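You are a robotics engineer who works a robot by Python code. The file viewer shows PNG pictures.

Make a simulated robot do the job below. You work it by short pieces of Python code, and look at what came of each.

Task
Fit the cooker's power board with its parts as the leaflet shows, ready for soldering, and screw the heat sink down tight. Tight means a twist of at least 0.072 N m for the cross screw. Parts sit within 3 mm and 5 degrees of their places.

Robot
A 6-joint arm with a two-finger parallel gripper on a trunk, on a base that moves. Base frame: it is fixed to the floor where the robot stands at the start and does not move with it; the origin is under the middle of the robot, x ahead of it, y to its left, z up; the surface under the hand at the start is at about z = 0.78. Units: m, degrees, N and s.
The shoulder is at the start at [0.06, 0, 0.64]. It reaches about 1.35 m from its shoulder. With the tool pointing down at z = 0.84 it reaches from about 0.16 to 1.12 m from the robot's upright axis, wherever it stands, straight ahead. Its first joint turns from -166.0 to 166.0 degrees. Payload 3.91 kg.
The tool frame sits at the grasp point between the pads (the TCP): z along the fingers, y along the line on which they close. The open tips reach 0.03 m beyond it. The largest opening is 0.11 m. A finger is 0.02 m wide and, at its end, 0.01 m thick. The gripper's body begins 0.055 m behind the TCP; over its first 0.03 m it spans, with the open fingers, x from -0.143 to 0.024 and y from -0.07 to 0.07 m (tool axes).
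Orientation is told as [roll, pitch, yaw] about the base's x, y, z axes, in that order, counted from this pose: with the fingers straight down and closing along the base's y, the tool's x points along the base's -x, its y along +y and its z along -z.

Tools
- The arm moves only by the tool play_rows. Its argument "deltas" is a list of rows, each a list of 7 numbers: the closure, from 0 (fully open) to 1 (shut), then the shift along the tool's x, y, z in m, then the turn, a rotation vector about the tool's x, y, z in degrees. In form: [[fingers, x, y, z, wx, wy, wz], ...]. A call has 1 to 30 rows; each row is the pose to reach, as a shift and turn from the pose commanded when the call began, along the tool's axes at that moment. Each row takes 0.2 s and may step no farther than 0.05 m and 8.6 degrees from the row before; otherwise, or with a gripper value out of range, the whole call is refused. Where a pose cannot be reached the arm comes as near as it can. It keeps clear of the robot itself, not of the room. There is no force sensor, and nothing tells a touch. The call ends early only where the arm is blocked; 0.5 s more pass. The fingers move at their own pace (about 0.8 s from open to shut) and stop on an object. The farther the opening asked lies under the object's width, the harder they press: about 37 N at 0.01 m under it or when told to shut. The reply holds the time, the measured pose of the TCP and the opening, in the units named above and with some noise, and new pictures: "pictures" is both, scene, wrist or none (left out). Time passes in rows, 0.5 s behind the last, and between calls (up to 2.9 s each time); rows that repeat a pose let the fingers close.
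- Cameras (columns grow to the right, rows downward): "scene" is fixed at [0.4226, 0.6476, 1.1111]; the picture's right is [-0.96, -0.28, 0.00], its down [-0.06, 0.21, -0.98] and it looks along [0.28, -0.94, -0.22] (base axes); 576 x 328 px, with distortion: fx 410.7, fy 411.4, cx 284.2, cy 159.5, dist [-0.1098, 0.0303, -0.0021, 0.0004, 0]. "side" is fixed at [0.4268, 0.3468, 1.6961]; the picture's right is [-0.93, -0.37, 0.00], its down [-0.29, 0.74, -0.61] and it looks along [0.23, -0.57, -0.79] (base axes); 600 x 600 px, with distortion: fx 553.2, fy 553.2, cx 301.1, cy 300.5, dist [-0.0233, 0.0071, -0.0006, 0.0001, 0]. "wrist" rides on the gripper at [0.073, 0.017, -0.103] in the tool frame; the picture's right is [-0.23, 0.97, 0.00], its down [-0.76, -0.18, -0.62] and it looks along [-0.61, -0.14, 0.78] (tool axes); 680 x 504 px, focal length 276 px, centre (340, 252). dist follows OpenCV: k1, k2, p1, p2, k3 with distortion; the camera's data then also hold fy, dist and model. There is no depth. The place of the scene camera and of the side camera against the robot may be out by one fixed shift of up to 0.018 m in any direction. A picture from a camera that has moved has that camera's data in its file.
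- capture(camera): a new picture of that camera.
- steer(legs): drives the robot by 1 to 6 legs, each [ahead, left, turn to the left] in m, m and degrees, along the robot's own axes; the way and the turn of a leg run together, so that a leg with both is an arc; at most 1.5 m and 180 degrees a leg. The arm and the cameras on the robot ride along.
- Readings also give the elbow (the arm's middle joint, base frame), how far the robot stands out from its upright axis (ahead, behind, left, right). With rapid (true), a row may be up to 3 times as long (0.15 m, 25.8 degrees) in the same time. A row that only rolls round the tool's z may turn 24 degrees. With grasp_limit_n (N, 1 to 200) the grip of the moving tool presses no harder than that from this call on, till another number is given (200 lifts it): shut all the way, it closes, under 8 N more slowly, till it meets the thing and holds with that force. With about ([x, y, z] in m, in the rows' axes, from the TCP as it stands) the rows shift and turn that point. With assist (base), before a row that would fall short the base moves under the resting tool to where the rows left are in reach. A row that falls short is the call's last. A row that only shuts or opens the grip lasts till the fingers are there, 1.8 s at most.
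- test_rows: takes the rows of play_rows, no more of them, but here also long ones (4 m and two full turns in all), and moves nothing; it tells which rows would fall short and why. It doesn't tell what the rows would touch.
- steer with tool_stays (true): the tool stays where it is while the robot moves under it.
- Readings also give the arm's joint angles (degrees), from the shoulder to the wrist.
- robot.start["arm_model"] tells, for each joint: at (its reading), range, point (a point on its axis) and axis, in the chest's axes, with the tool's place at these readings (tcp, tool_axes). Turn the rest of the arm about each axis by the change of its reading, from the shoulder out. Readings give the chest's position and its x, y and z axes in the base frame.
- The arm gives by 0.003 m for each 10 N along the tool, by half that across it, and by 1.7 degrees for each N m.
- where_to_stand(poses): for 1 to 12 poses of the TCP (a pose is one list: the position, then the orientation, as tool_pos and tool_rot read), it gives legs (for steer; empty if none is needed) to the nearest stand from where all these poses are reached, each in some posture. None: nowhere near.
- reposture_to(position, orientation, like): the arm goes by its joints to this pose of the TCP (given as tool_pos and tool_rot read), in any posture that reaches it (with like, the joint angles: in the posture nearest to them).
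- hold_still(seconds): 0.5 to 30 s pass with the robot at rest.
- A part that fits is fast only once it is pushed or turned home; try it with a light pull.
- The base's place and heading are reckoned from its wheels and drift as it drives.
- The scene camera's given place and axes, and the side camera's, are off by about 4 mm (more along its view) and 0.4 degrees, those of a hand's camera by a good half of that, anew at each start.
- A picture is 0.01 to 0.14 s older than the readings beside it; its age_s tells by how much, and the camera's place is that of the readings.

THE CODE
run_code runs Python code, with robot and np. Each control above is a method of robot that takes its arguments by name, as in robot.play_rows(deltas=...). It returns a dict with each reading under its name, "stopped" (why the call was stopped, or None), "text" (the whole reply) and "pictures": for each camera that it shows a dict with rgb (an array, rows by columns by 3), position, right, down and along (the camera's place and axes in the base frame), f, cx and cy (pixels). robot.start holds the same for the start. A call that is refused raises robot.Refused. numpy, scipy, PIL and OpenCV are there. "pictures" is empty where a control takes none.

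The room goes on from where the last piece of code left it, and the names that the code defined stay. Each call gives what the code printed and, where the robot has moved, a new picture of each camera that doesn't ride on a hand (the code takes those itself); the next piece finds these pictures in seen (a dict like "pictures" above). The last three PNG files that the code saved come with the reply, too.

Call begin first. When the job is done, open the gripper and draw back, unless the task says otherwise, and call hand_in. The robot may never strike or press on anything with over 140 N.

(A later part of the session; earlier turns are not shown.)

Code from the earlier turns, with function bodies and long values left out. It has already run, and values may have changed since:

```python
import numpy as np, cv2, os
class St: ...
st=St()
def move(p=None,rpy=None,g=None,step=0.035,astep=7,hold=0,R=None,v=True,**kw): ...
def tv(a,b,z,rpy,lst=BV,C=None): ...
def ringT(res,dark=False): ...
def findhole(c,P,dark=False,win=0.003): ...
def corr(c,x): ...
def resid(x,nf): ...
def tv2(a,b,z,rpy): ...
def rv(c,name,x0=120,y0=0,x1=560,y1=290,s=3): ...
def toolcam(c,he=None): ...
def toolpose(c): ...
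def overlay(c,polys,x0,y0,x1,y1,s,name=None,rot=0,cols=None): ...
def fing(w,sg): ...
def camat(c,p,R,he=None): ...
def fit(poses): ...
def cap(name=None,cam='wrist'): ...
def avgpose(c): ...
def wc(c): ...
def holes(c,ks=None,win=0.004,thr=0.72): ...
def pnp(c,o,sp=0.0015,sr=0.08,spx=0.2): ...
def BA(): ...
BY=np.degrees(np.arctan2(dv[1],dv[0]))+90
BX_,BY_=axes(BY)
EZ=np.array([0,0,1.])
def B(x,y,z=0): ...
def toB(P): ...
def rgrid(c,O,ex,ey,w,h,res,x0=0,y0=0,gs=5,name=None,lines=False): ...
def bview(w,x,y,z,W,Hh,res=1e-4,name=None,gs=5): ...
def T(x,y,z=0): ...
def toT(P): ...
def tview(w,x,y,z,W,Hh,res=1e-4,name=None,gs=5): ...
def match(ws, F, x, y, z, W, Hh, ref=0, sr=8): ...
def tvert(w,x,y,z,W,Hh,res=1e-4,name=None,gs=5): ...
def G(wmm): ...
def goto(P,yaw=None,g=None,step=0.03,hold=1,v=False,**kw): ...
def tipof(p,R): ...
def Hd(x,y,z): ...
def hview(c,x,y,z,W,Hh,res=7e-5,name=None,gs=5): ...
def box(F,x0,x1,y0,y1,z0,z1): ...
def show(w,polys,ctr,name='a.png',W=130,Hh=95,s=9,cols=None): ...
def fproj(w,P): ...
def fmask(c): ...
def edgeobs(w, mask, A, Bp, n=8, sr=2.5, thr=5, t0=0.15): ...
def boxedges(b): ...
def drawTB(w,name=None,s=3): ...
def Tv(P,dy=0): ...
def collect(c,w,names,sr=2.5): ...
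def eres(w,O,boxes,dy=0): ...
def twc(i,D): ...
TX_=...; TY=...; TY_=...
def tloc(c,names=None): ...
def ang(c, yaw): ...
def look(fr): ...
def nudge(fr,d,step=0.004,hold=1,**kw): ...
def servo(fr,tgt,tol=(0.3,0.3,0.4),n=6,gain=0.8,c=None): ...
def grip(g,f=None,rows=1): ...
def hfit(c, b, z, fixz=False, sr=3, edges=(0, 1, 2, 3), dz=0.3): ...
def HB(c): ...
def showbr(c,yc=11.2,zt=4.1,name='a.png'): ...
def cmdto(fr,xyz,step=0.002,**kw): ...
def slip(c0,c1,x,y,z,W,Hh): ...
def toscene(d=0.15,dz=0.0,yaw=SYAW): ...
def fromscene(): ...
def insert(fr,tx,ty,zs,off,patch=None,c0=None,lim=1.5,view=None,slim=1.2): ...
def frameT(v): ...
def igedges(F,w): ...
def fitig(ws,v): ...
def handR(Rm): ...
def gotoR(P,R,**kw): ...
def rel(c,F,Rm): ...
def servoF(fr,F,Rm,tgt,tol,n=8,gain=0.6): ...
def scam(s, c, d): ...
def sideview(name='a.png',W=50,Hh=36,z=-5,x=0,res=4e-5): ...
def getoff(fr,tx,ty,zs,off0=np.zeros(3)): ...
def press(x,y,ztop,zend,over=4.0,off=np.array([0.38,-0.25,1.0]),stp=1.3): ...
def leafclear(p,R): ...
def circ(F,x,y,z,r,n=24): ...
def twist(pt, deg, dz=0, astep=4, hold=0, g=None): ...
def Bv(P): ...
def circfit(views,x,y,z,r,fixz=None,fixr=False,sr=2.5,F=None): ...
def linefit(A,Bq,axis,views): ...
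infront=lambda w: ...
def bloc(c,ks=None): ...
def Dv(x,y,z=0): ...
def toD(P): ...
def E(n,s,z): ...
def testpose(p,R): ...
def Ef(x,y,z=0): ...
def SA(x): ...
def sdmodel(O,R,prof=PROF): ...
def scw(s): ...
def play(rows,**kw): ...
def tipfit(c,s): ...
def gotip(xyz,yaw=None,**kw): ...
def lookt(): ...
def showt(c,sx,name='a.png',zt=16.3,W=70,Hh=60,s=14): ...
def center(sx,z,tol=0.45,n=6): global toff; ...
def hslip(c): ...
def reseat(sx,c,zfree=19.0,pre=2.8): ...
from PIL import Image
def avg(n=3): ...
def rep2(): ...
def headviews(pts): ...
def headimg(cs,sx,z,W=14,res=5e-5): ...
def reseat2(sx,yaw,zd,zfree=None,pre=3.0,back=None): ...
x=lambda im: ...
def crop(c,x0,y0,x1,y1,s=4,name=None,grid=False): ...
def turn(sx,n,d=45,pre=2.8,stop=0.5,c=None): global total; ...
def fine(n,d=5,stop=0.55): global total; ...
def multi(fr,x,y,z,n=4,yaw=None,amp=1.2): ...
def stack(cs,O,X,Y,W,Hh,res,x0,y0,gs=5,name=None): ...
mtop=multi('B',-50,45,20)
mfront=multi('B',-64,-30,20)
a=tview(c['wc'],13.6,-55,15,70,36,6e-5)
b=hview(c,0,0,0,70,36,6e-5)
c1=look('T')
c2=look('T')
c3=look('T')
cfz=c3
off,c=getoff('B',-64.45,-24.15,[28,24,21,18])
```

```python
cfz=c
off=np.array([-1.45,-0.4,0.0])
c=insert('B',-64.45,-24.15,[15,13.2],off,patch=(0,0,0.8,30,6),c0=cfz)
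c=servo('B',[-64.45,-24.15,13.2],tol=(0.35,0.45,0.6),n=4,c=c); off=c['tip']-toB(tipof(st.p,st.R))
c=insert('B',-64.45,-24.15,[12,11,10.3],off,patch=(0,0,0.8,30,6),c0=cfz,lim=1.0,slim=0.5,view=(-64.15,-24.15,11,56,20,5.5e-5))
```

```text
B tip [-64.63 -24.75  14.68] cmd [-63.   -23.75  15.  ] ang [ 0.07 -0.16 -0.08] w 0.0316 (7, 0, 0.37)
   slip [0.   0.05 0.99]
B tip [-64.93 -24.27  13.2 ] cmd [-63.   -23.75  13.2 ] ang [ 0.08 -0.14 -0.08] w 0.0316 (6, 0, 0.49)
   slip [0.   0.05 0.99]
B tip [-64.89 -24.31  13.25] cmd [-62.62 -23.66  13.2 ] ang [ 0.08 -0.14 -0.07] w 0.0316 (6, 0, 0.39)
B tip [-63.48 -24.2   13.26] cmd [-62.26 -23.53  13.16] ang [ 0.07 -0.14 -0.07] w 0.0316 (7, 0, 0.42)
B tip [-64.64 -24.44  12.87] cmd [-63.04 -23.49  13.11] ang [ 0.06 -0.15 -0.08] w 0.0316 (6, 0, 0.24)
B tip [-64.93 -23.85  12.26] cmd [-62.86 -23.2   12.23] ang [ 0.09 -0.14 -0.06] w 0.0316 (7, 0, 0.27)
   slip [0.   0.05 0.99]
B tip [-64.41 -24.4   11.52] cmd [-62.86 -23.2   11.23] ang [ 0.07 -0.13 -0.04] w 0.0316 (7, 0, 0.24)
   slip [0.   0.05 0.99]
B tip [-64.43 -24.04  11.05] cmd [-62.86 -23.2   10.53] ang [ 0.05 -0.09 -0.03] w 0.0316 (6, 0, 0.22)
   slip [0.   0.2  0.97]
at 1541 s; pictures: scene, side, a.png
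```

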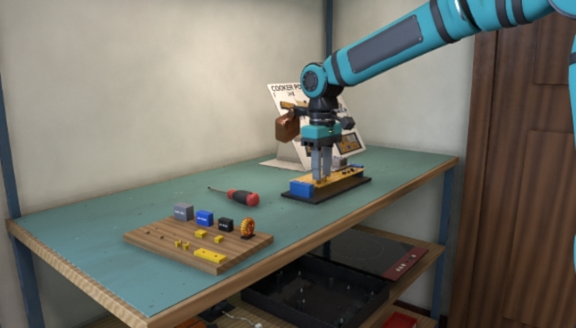

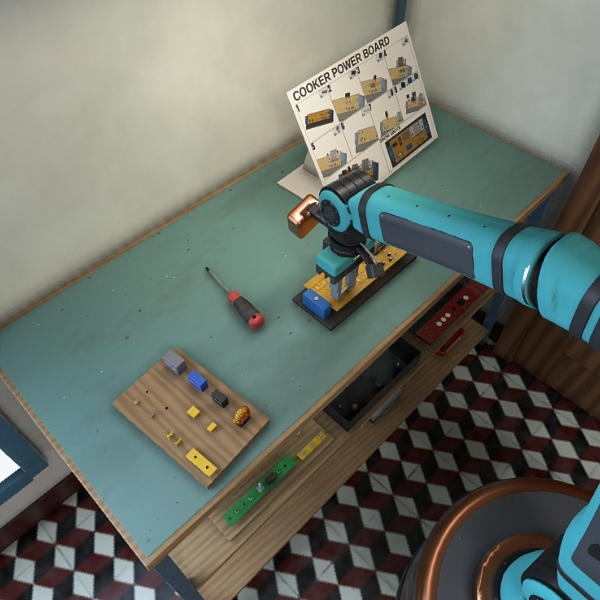

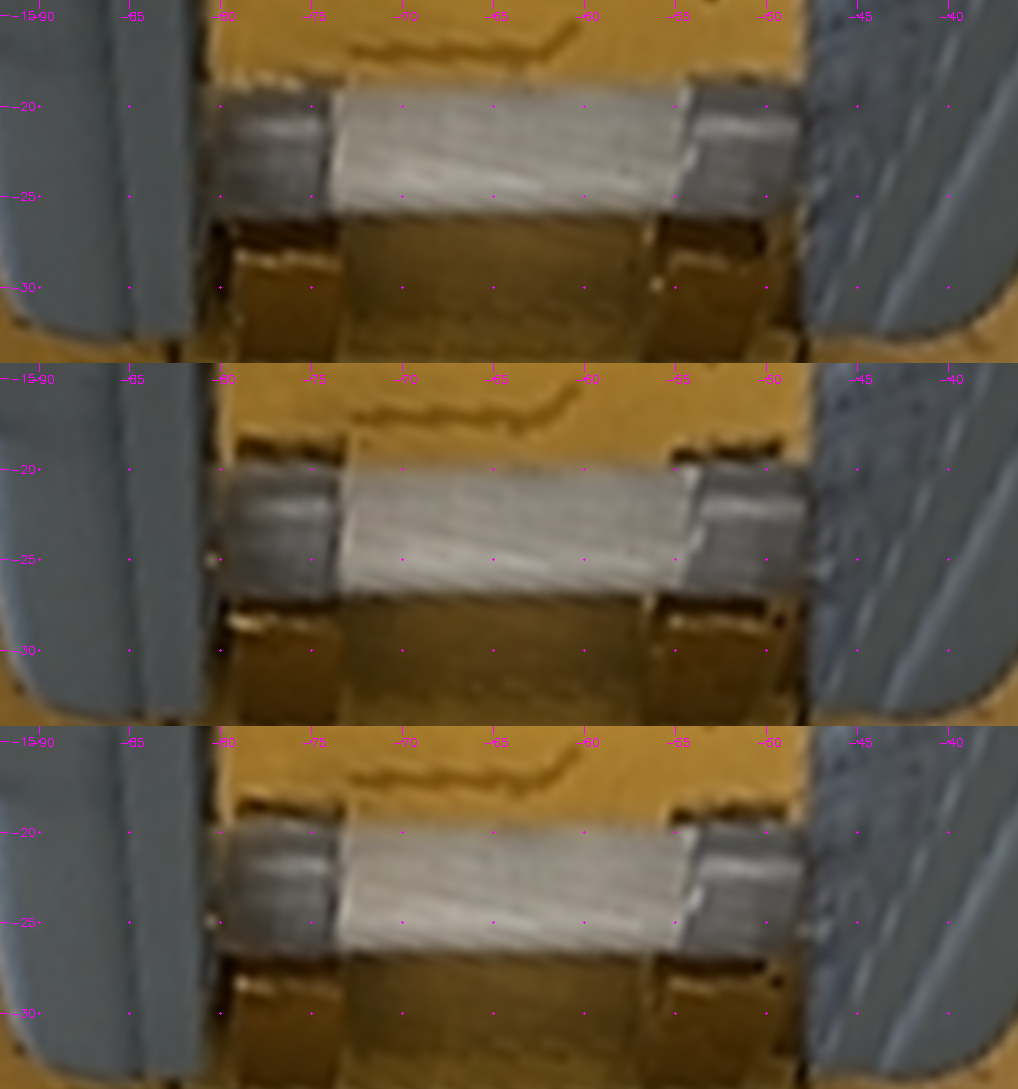

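```python
nudge('B',[0,0,0.5],step=0.001)
move(g=G(36),hold=3); c1=look('B')
nudge('B',[0,0,10],step=0.003); c2=look('B')
Image.fromarray(np.vstack([bview(q['wc'],-64.15,-24.15,11,56,24,5.5e-5) for q in (c1,c2)])).save('a.png')
```

```text
t 1543.0 pos [0.6047, -0.3226, 0.8618] rot [0.0, -0.1, -23.4] w 0.0355 err mm [-0.9  2.5  1.3] deg [-0.04 -0.09 -0.08] j [30.7, 5.6, 0.0, 105.8, -0.1, 68.3, -7.2]
B tip [-64.37 -24.05  11.06] cmd [-62.86 -23.2   11.03] ang [ 0.03 -0.04 -0.02] w 0.0355 (5, 0, 0.23)
B tip [-64.76 -23.44  20.65] cmd [-62.86 -23.2   21.03] ang [ 0.03 -0.03  0.  ] w 0.0355 (6, 0, 0.11)
at 1545 s; pictures: scene, side, a.png
```

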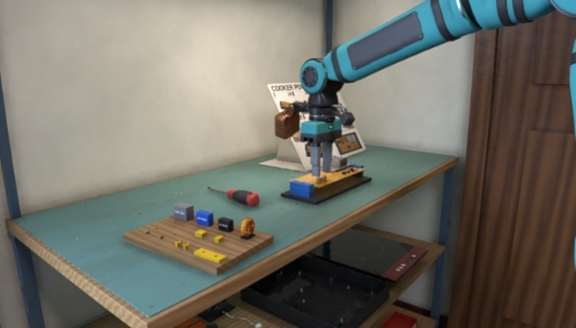

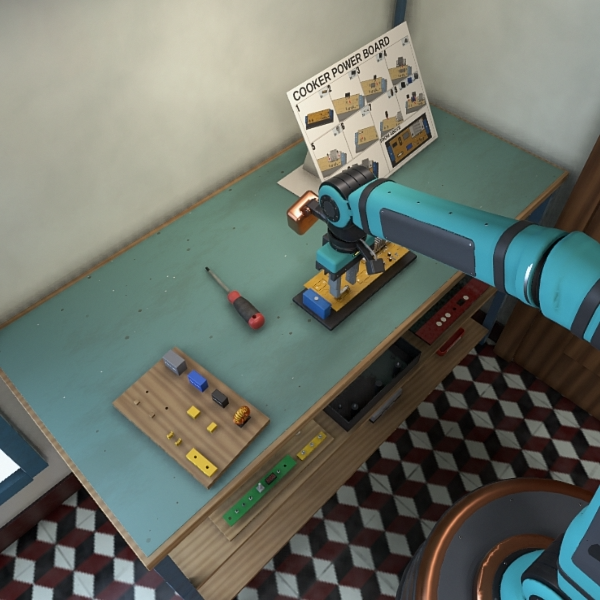

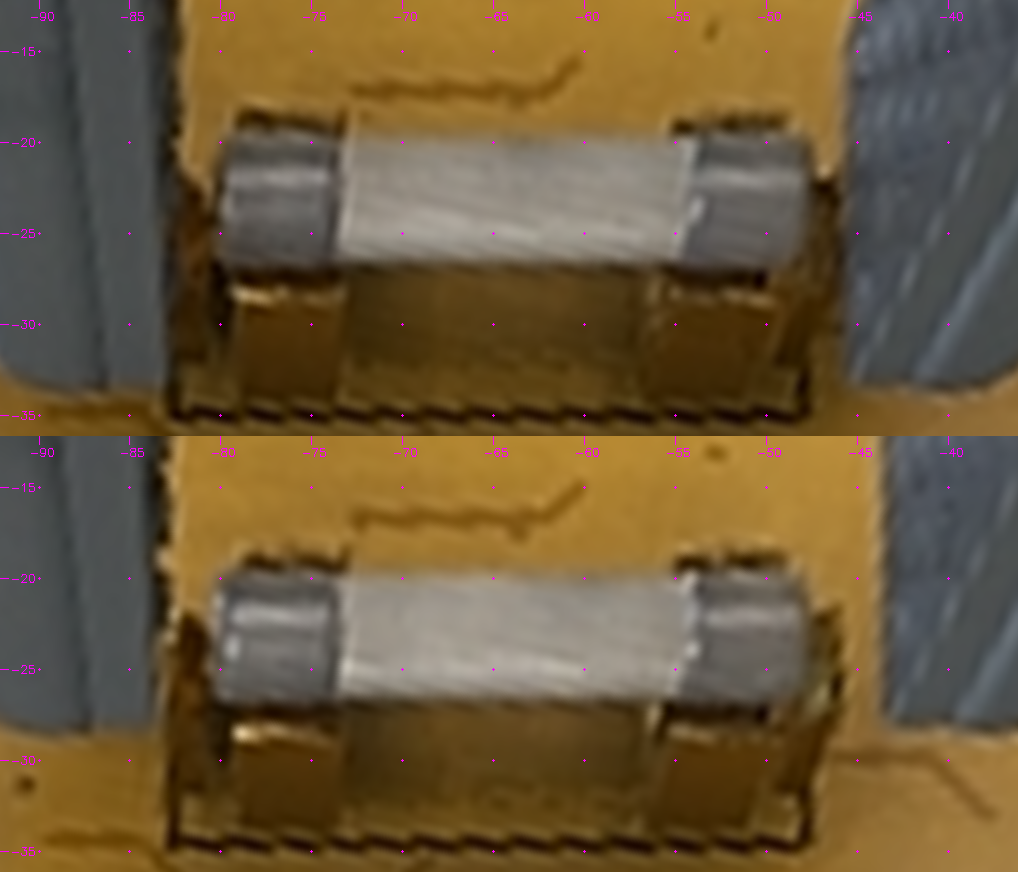

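```python
off=np.array([-1.6,-0.6,-0.1]); px=-64.15+16.5
cmdto('B',np.array([-64.45,-24.15,26])-off,step=0.004); move(g=G(24),hold=3)
cmdto('B',np.array([px,-24.15,24])-off,step=0.005); c=look('B')
cmdto('B',np.array([px,-24.15,18])-off,step=0.002); c=look('B'); ims=[bview(c['wc'],-64.15,-24.15,11,56,24,7e-5)]
for z in (16,14.7,13.4,12.1,10.8,9.5,8.2):
    cmdto('B',np.array([px,-24.15,z])-off); c=look('B'); print('   lag',round(c['tip'][2]-z,2)); ims.append(bview(c['wc'],-64.15,-24.15,11,56,24,7e-5))
    if c['tip'][2]-z>5.5: break
if len(ims)%2: ims.append(ims[0]*0)
Image.fromarray(np.vstack([np.hstack(ims[i:i+2]) for i in range(0,len(ims),2)])).save('a.png')
```

```text
t 1547.9 pos [0.6045, -0.3242, 0.8772] rot [0.0, 0.2, -23.4] w 0.0243 err mm [-0.8  0.8  1.6] deg [ 0.08  0.18 -0.08] j [30.8, 5.3, 0.0, 104.5, 0.0, 70.2, -7.3]
B tip [-47.12 -24.86  24.88] cmd [-46.05 -23.55  24.1 ] ang [-0.1  -0.01  0.03] w 0.0243 (7, 0, 0.31)
B tip [-47.14 -24.78  18.5 ] cmd [-46.05 -23.55  18.1 ] ang [-0.07 -0.05  0.02] w 0.0243 (6, 0, 0.25)
B tip [-47.07 -24.43  16.31] cmd [-46.05 -23.55  16.1 ] ang [-0.1  -0.04  0.02] w 0.0243 (7, 0, 0.16)
   lag 0.31
B tip [-46.85 -24.78  15.33] cmd [-46.05 -23.55  14.8 ] ang [-0.09 -0.02  0.03] w 0.0243 (8, 0, 0.28)
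   lag 0.63
B tip [-47.05 -24.42  14.59] cmd [-46.05 -23.55  13.5 ] ang [-0.14 -0.05  0.04] w 0.0246 (7, 0, 0.26)
   lag 1.19
B tip [-46.97 -24.61  13.68] cmd [-46.05 -23.55  12.2 ] ang [-0.08  0.05  0.02] w 0.0247 (8, 0, 0.39)
   lag 1.58
B tip [-47.16 -24.35  12.81] cmd [-46.05 -23.55  10.9 ] ang [-0.15  0.    0.03] w 0.0243 (7, 0, 0.2)
   lag 2.01
B tip [-47.44 -23.8   11.13] cmd [-46.05 -23.55   9.6 ] ang [-0.06  0.01  0.03] w 0.0243 (6, 0, 0.32)
   lag 1.63
B tip [-47.48 -23.69  10.93] cmd [-46.05 -23.55   8.3 ] ang [-0.12  0.    0.03] w 0.0242 (5, 0, 0.2)
   lag 2.73
at 1559 s; pictures: scene, side, a.png
```

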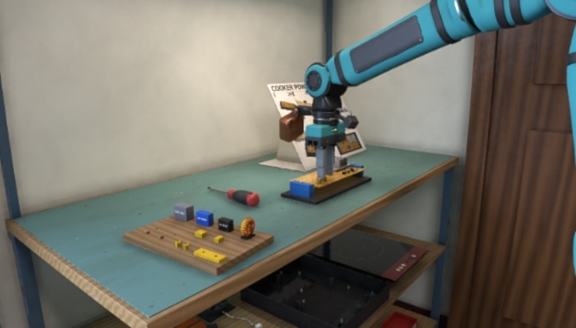

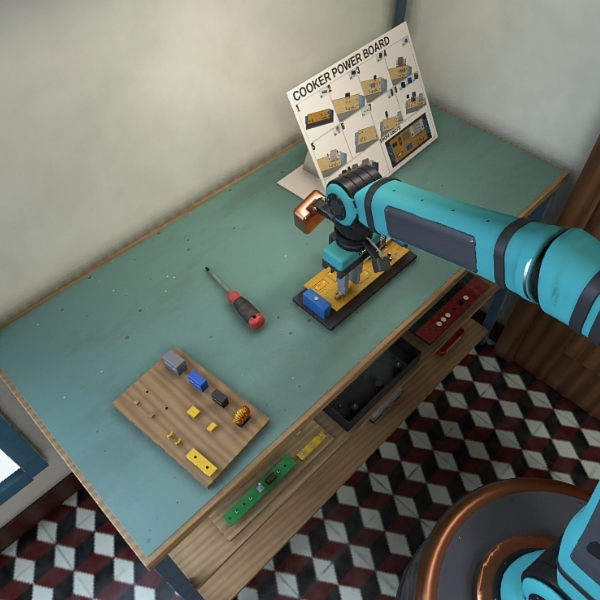

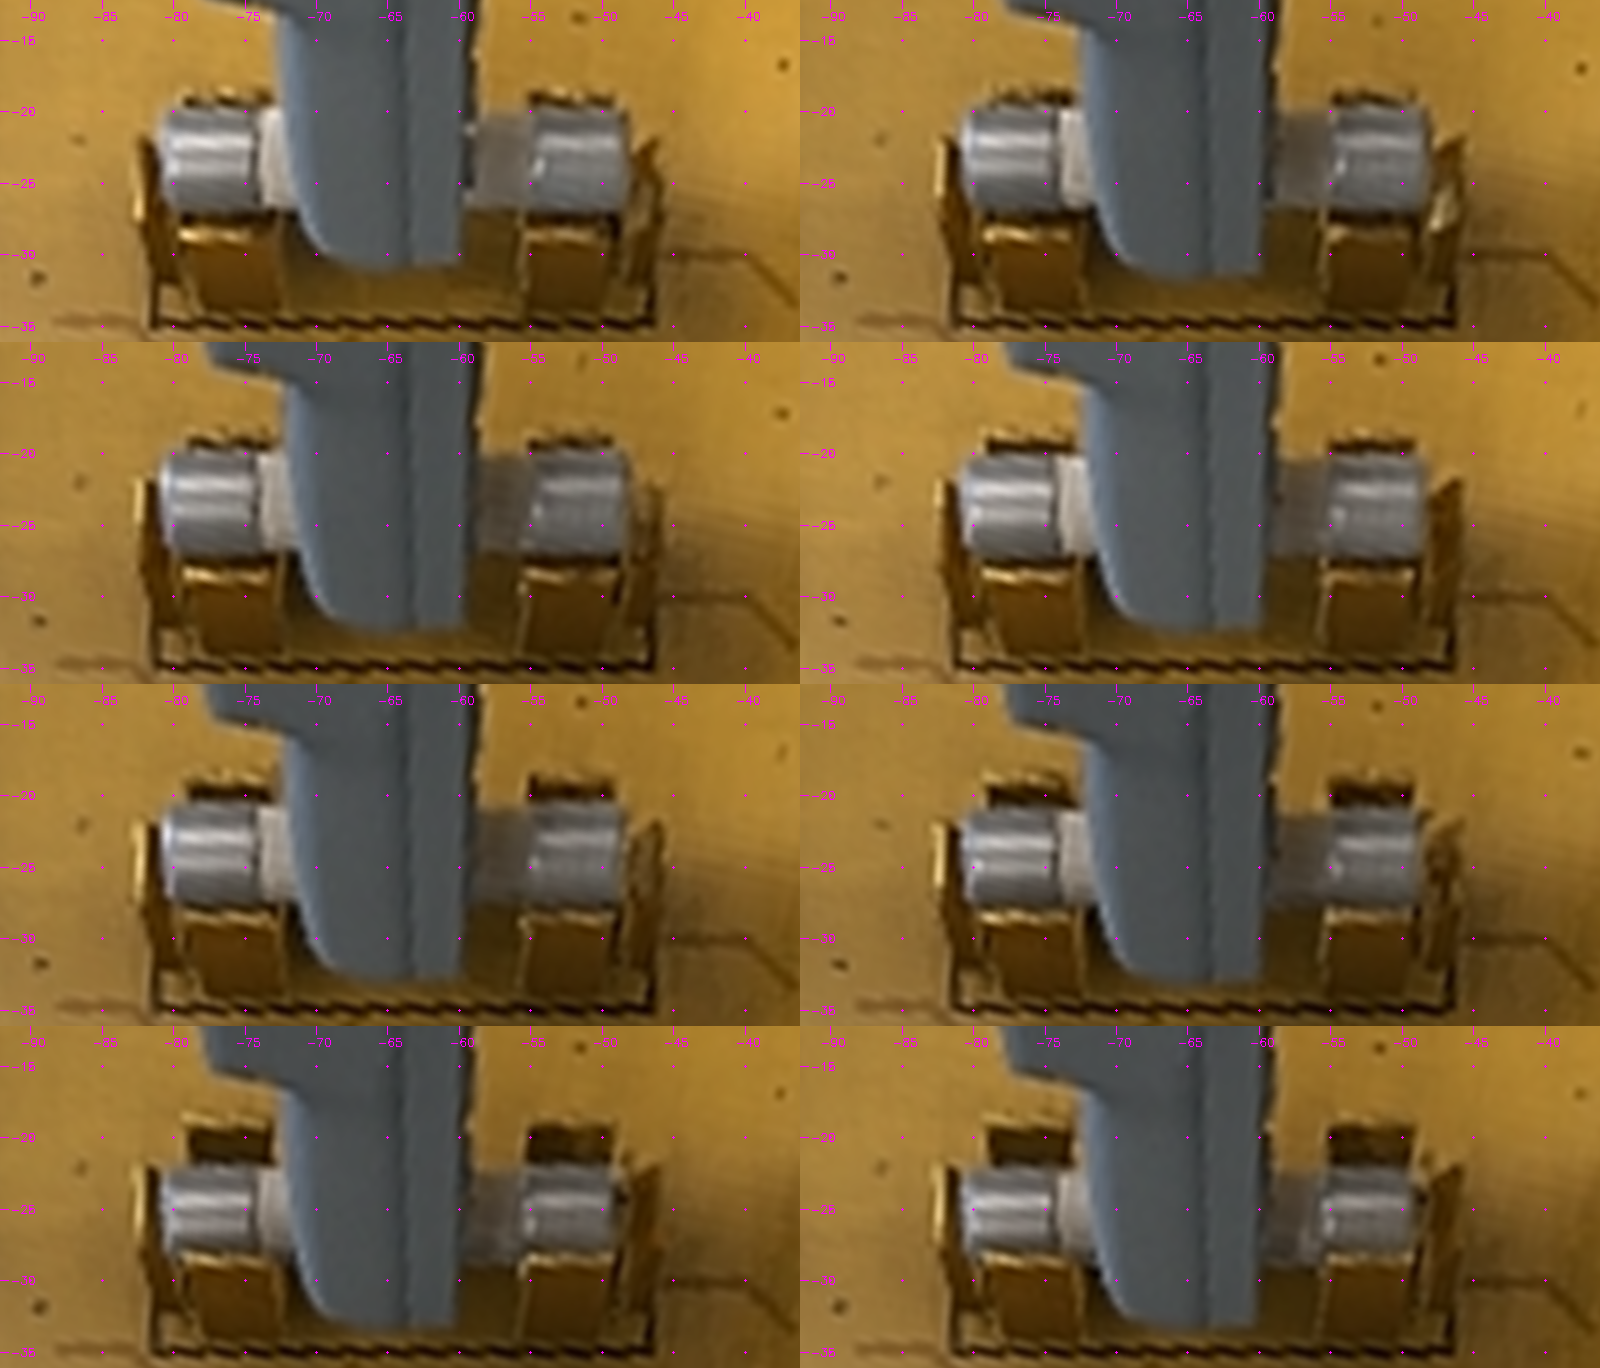

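```python
for z in (7.0,5.9):
    cmdto('B',np.array([px,-24.15,z])-off); c=look('B'); print('   lag',round(c['tip'][2]-z,2))
cmdto('B',np.array([px,-24.15,14])-off,step=0.002); cmdto('B',np.array([px,-24.15,24])-off,step=0.004)
move(g=G(70),hold=2)
m=multi('B',-64,-24,22,n=3)
a=stack(m,B(-64.15,-24.15,8),BX_,BY_,48,24,4.5e-5,-64.15,-24.15)
goto(B(-50,10,26),step=0.02); m=multi('B',-50,45,24,n=3)
b=stack(m,B(-64.15,-24.15,8),BX_,BY_,48,24,4.5e-5,-64.15,-24.15)
Image.fromarray(np.vstack([a,b])).save('a.png')
```

```text
B tip [-47.52 -23.45  10.56] cmd [-46.05 -23.55   7.1 ] ang [-0.12  0.06  0.05] w 0.0242 (7, 0, 0.37)
   lag 3.56
B tip [-47.45 -23.58  10.51] cmd [-46.05 -23.55   6.  ] ang [0.02 0.19 0.03] w 0.0245 (6, 0, 0.17)
   lag 4.61
t 1564.7 pos [0.5983, -0.3392, 0.8748] rot [0.0, 0.2, -23.4] w 0.0699 err mm [-0.3  1.2  1.2] deg [ 0.08  0.18 -0.08] j [32.3, 5.6, 0.0, 104.3, 0.0, 70.1, -8.8]
at 1573 s; pictures: scene, side, a.png
```

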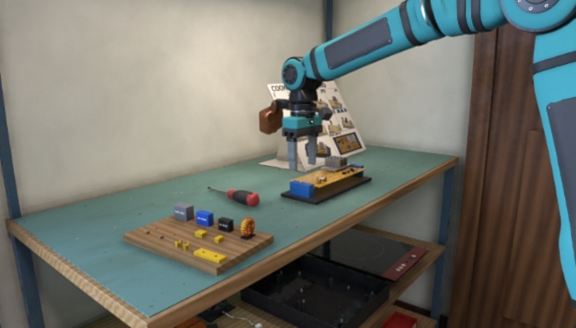

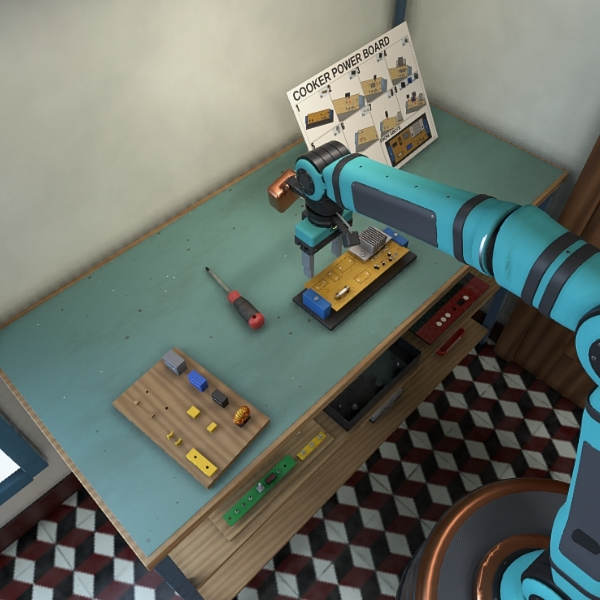

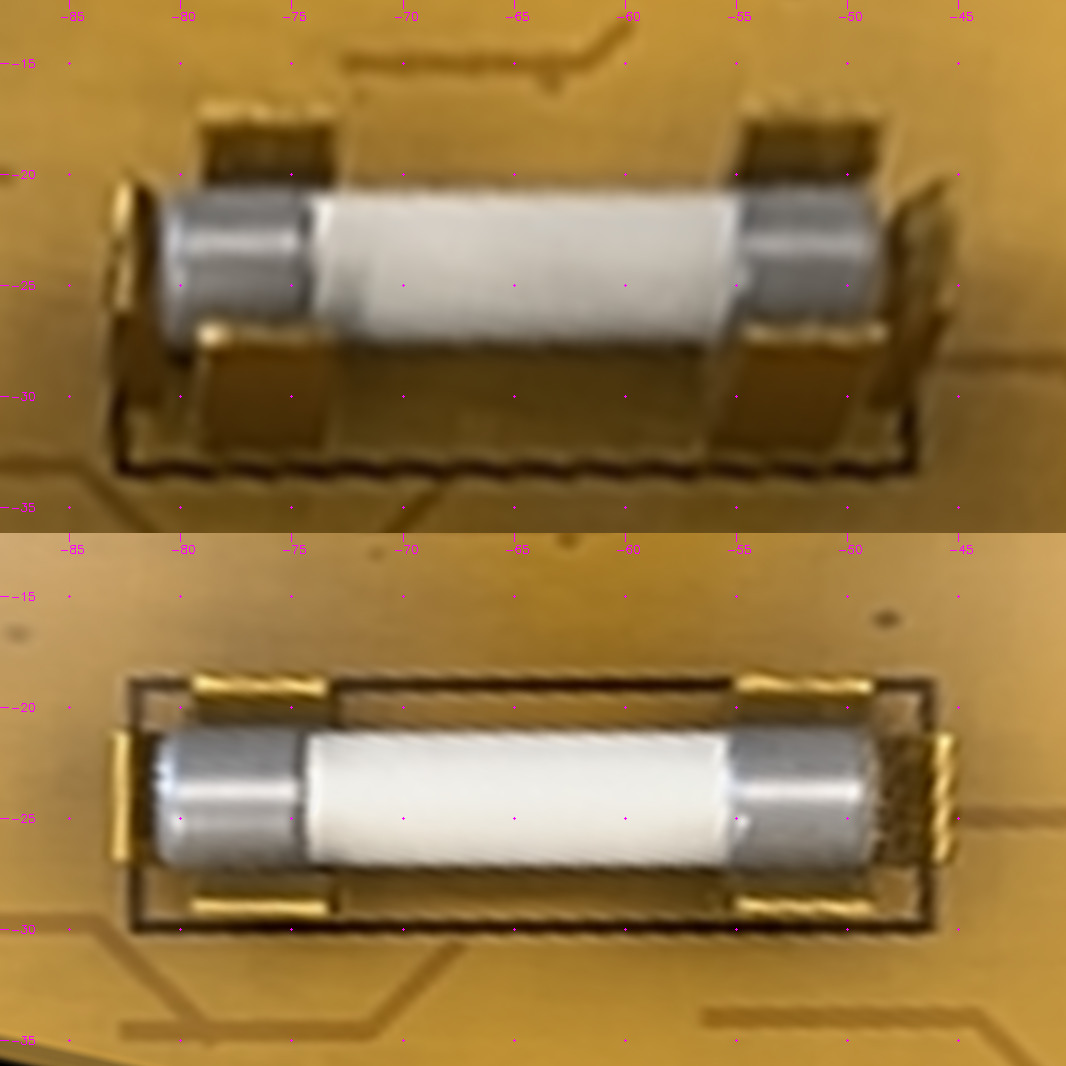

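```python
rows=[]
for z in (2,4.8):
    rows.append(np.hstack([stack(m_,B(-64.15,-22,z),BX_,BY_,44,26,6e-5,-64.15,-22) for m_ in (mfront,mtop)]))
Image.fromarray(np.vstack(rows)).save('a.png')
```

```text
at 1573 s; pictures: a.png
```

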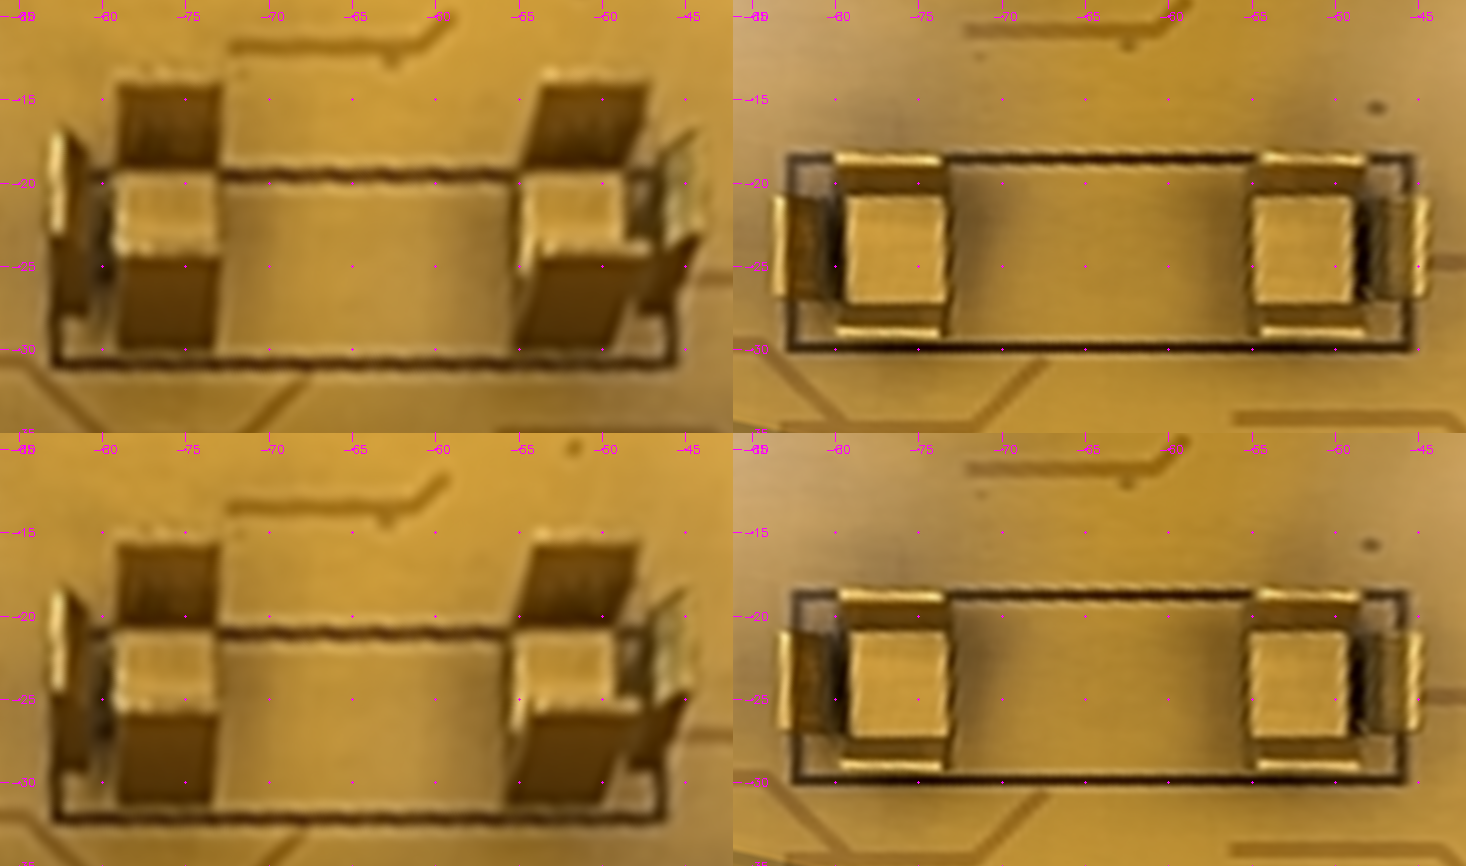

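```python
goto(B(-50,30,90),step=0.03)
goto(T(78.5,47.5,120),TY,g=G(70),step=0.035); c=look('T')
ktop=multi('T',94,120,56,n=3)
goto(T(90,45,62),step=0.02)
kfront=multi('T',92,40,52,n=3)
a=stack(ktop,T(78.5,47.5,23),TX_,TY_,36,46,6e-5,78.5,47.5)
b=stack(kfront,T(78.5,47.5,7),TX_,TY_,36,46,6e-5,78.5,47.5)
Image.fromarray(np.hstack([a,b])).save('a.png')
Image.fromarray(kfront[0]['rgb']).resize((1360,1008),Image.LANCZOS).save('b.png')
print(toT(ktop[0]['wc']['position']),toT(kfront[0]['wc']['position']),[c['q'] for c in ktop+kfront])
goto(T(78.5,47.5,62),TY+90,step=0.02); kside=multi('T',70,32,52,n=3)
print(toT(kside[0]['wc']['position']),[c['q'] for c in kside])
stack(kside,T(85,47.5,20),TY_,EZ,50,64,7e-5,47.5,20,name='c.png');
```

```text
T tip [ 78.06  46.24 119.49] cmd [ 78.5  47.5 120. ] ang [ 0.19  0.05 -0.2 ] w 0.0699 (87, 0.14)
[ 80.1506  45.81   188.6253] [ 77.9682 -34.0119 185.3521] [(14, 0.24), (14, 0.15), (14, 0.06), (55, 0.09), (58, 0.13), (59, 0.11)]
[144.7474  15.6602 186.9316] [(36, 0.16), (36, 0.15), (36, 0.16)]
at 1595 s; pictures: scene, side, a.png, b.png, c.png
```

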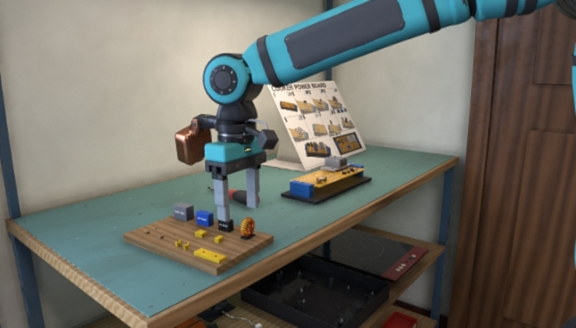

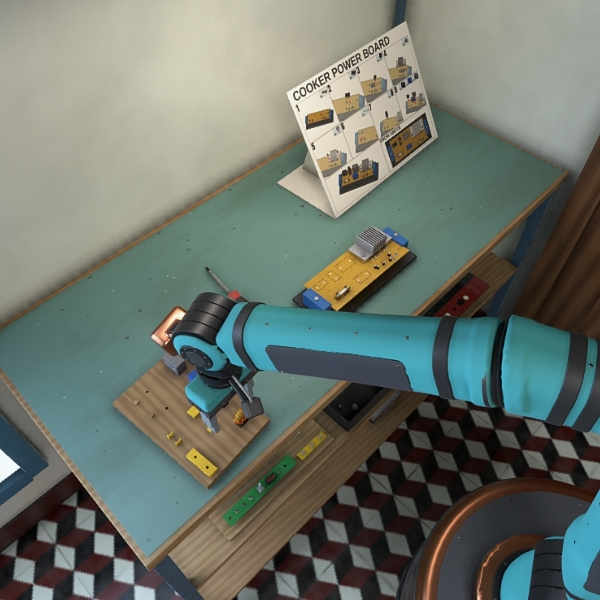

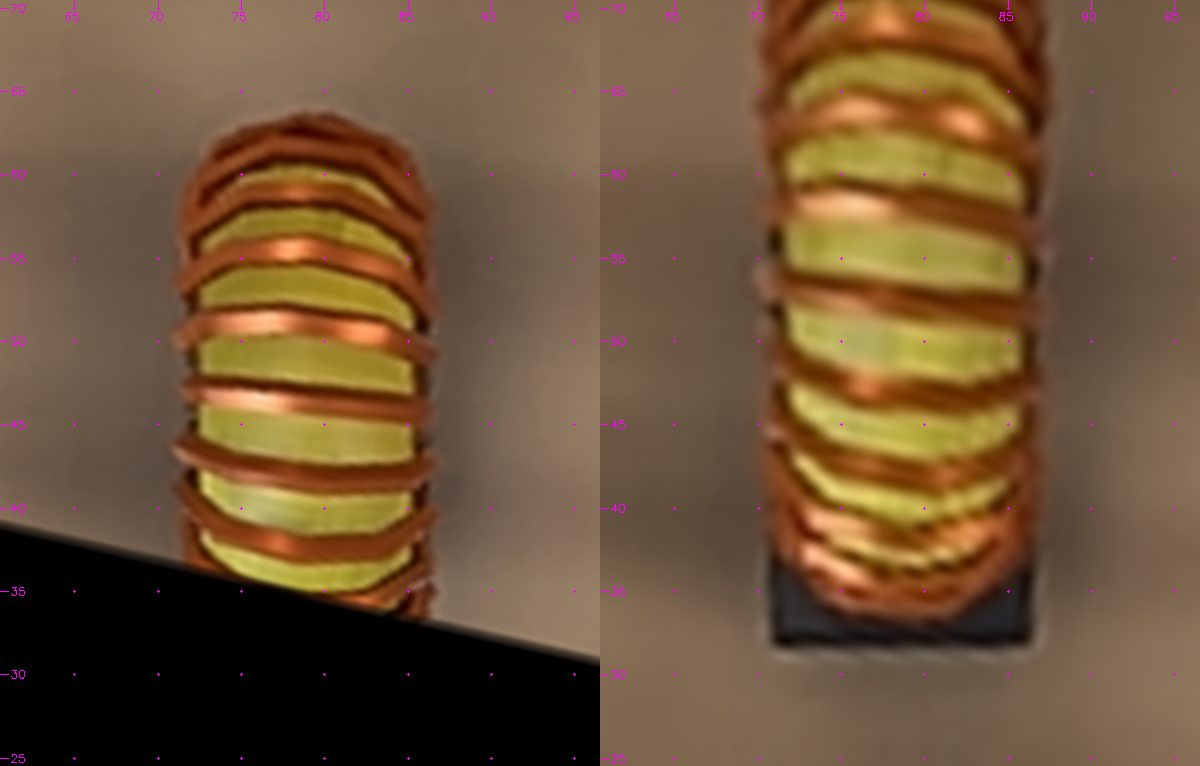

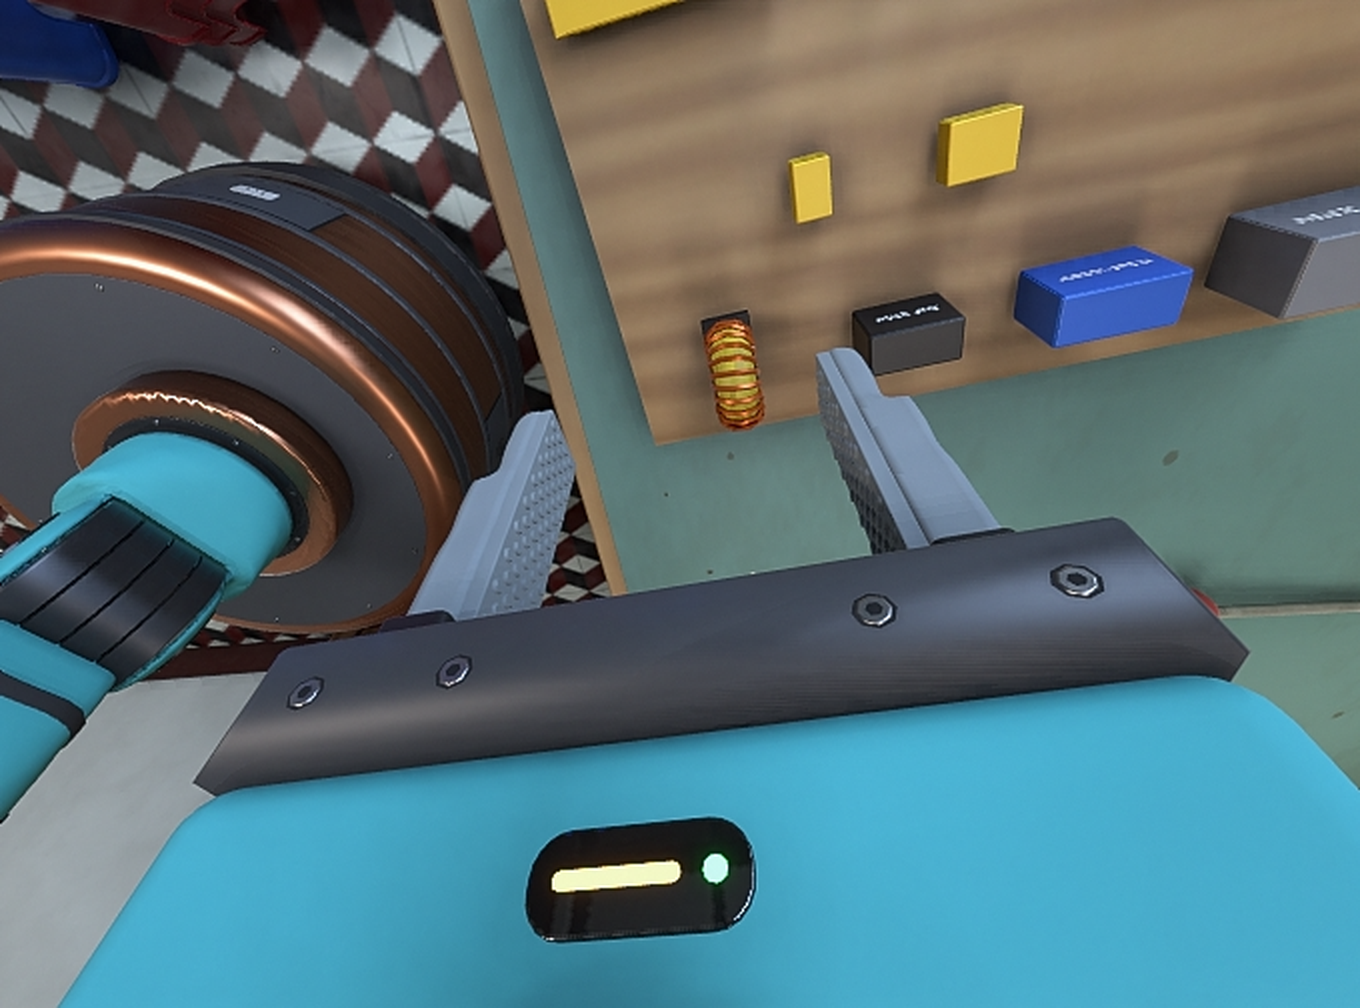

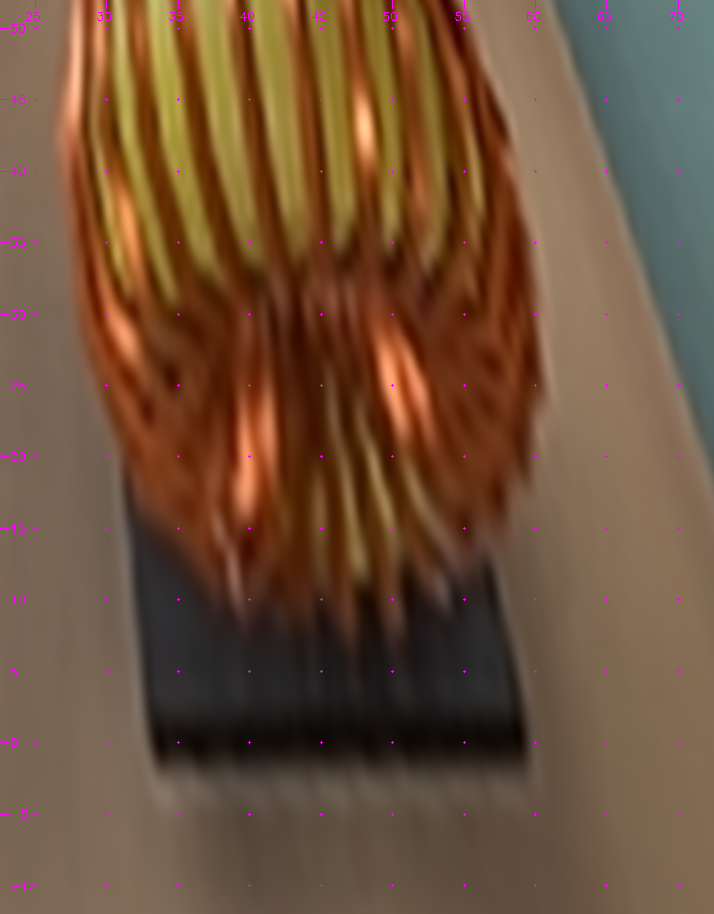

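```python
goto(T(78.5,45.6,62),TY,g=G(30),step=0.02,hold=2)
off,c=getoff('T',78.5,45.6,[56,50,45])
for z in (35,25,18): cmdto('T',np.array([78.5,45.6,z])-off,step=0.004); c=look('T')
c=servo('T',[78.5,45.6,15],tol=(0.4,0.4,0.7),n=5)
a=tview(c['wc'],78.7,50,3.7,60,56,9e-5); b=hview(c,0,4,8,60,56,9e-5)
Image.fromarray(np.hstack([a,b])).save('a.png'); ck0=c
```

```text
T tip [78.45 44.2  54.83] cmd [78.5 45.6 56. ] ang [-0.    0.25 -0.12] w 0.0307 (72, 0.15)
T tip [78.68 46.29 50.19] cmd [78.55 47.   51.17] ang [-0.06  0.42 -0.11] w 0.0307 (67, 0.16)
T tip [77.93 45.85 44.99] cmd [78.46 46.65 46.08] ang [ 0.    0.11 -0.16] w 0.0307 (62, 0.11)
off [-0.1459 -0.9673 -1.0788]
T tip [77.82 45.68 35.18] cmd [78.65 46.57 36.08] ang [ 0.03  0.08 -0.08] w 0.0307 (61, 0.12)
T tip [78.05 46.19 24.94] cmd [78.65 46.57 26.08] ang [ 0.05  0.03 -0.1 ] w 0.0307 (62, 0.15)
T tip [78.67 46.02 18.4 ] cmd [78.65 46.57 19.08] ang [ 0.02  0.05 -0.08] w 0.0307 (56, 0.14)
T tip [78.62 46.02 18.44] cmd [78.65 46.57 19.08] ang [ 0.01  0.05 -0.08] w 0.0307 (55, 0.13)
T tip [78.68 46.41 15.22] cmd [78.55 46.23 15.64] ang [ 0.04  0.04 -0.08] w 0.0307 (56, 0.12)
T tip [78.41 45.41 14.98] cmd [78.41 45.59 15.46] ang [ 0.06  0.04 -0.07] w 0.0307 (55, 0.15)
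at 1610 s; pictures: scene, side, a.png
```

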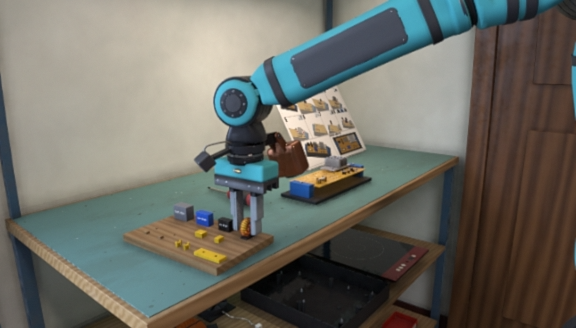

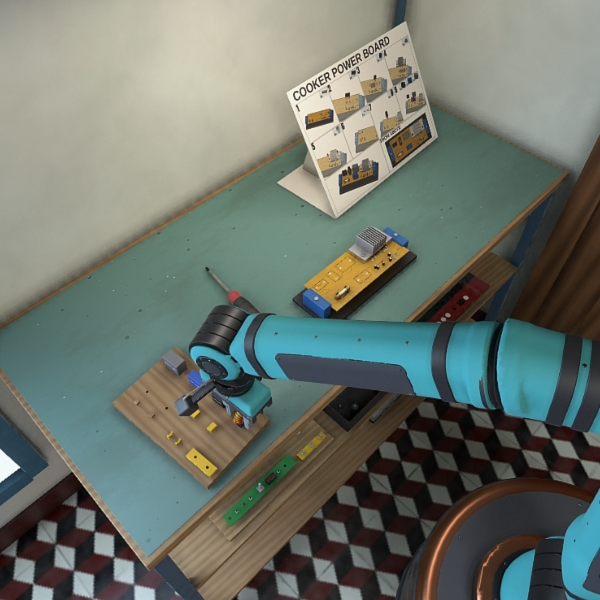

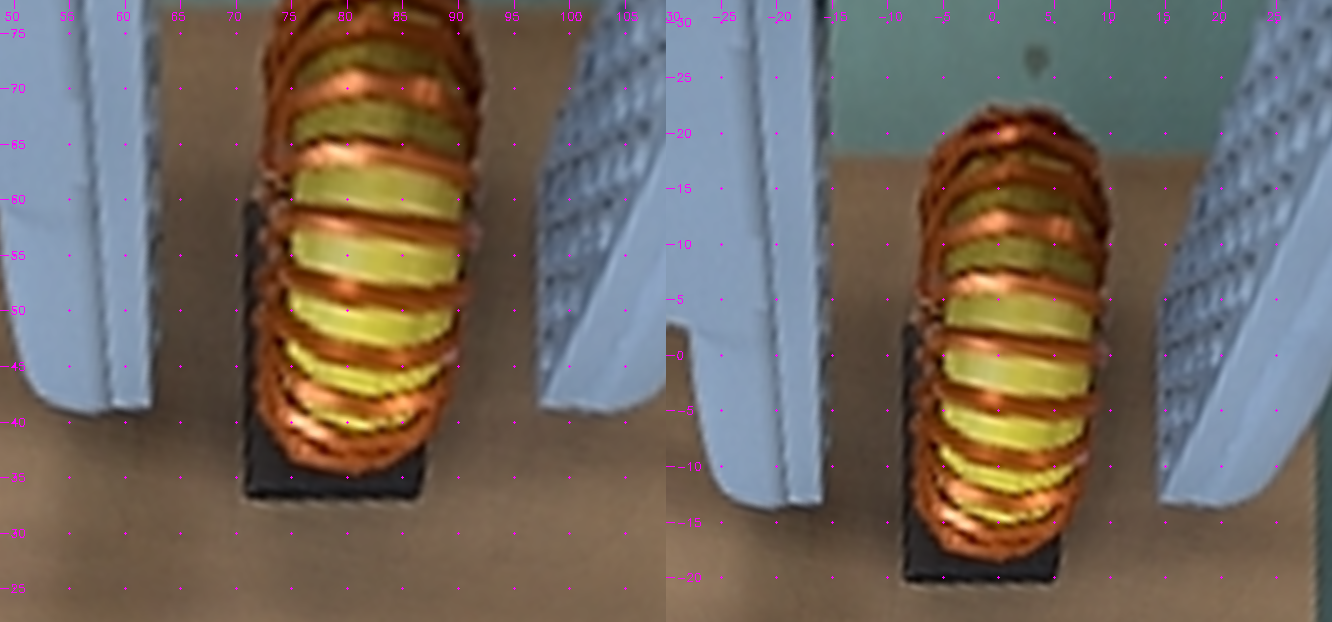

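```python
r=grip(1.0,20); r=grip(1.0,20)
c1=look('T'); cl=[c1]
for dz in (2,3,4,6):
    nudge('T',[0,0,dz],step=0.001); c=look('T'); print('  slip',slip(c1,c,0,-5,14,12,20)); cl.append(c)
nudge('T',[0,0,25],step=0.005); c=look('T'); cl.append(c); ck=c
Image.fromarray(np.hstack([hview(q,0,-4,-11.3,30,44,7e-5) for q in (cl[0],cl[2],cl[-1])])).save('a.png')
```

```text
width 0.0145
width 0.0145
T tip [78.12 45.42 15.39] cmd [78.41 45.59 15.46] ang [ 0.03 -0.06 -0.05] w 0.0145 (59, 0.11)
T tip [77.87 44.75 16.4 ] cmd [78.41 45.59 17.46] ang [ 0.05 -0.04 -0.06] w 0.0145 (60, 0.14)
  slip [ 0. -0.  1.]
T tip [78.39 45.24 19.92] cmd [78.41 45.59 20.46] ang [ 0.02 -0.09 -0.08] w 0.0145 (60, 0.14)
  slip [ 0. -0.  1.]
T tip [78.38 46.02 23.34] cmd [78.41 45.59 24.46] ang [ 0.03 -0.05 -0.09] w 0.0145 (60, 0.11)
  slip [ 0. -0.  1.]
T tip [78.   45.16 29.82] cmd [78.41 45.59 30.46] ang [ 0.05 -0.05 -0.12] w 0.0145 (66, 0.11)
  slip [ 0. -0.  1.]
T tip [77.65 45.09 55.13] cmd [78.41 45.59 55.46] ang [ 0.06 -0.02 -0.13] w 0.0145 (72, 0.11)
at 1622 s; pictures: scene, side, a.png
```

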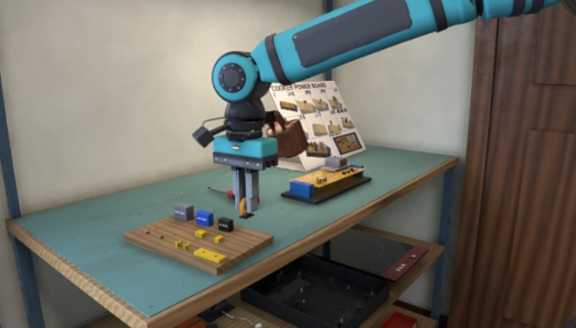

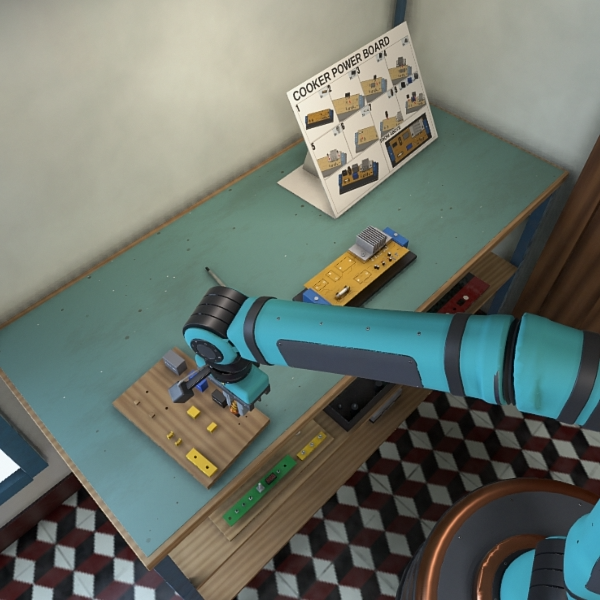

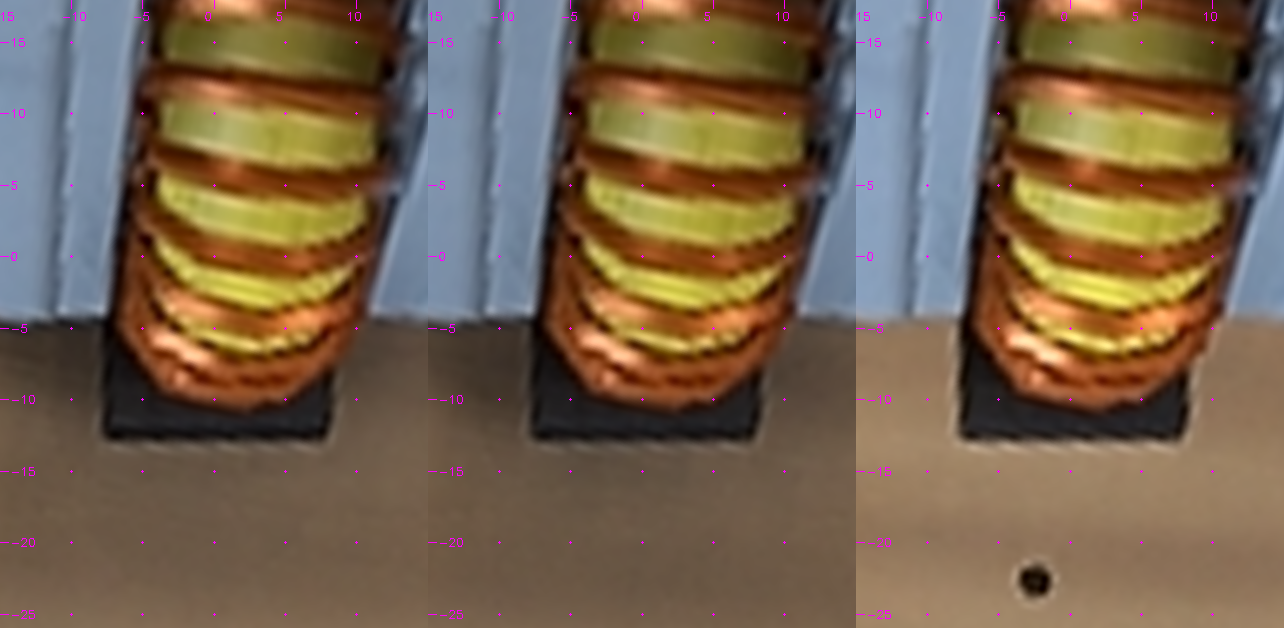

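```python
tview(ck['wc'],78.7,45.6,3.7,30,34,6e-5,'b.png')
toscene(0.15,0.0)
sideview('a.png',W=50,Hh=44,z=-5,res=5e-5);
```

```text
at 1632 s; pictures: scene, side, b.png, a.png
```

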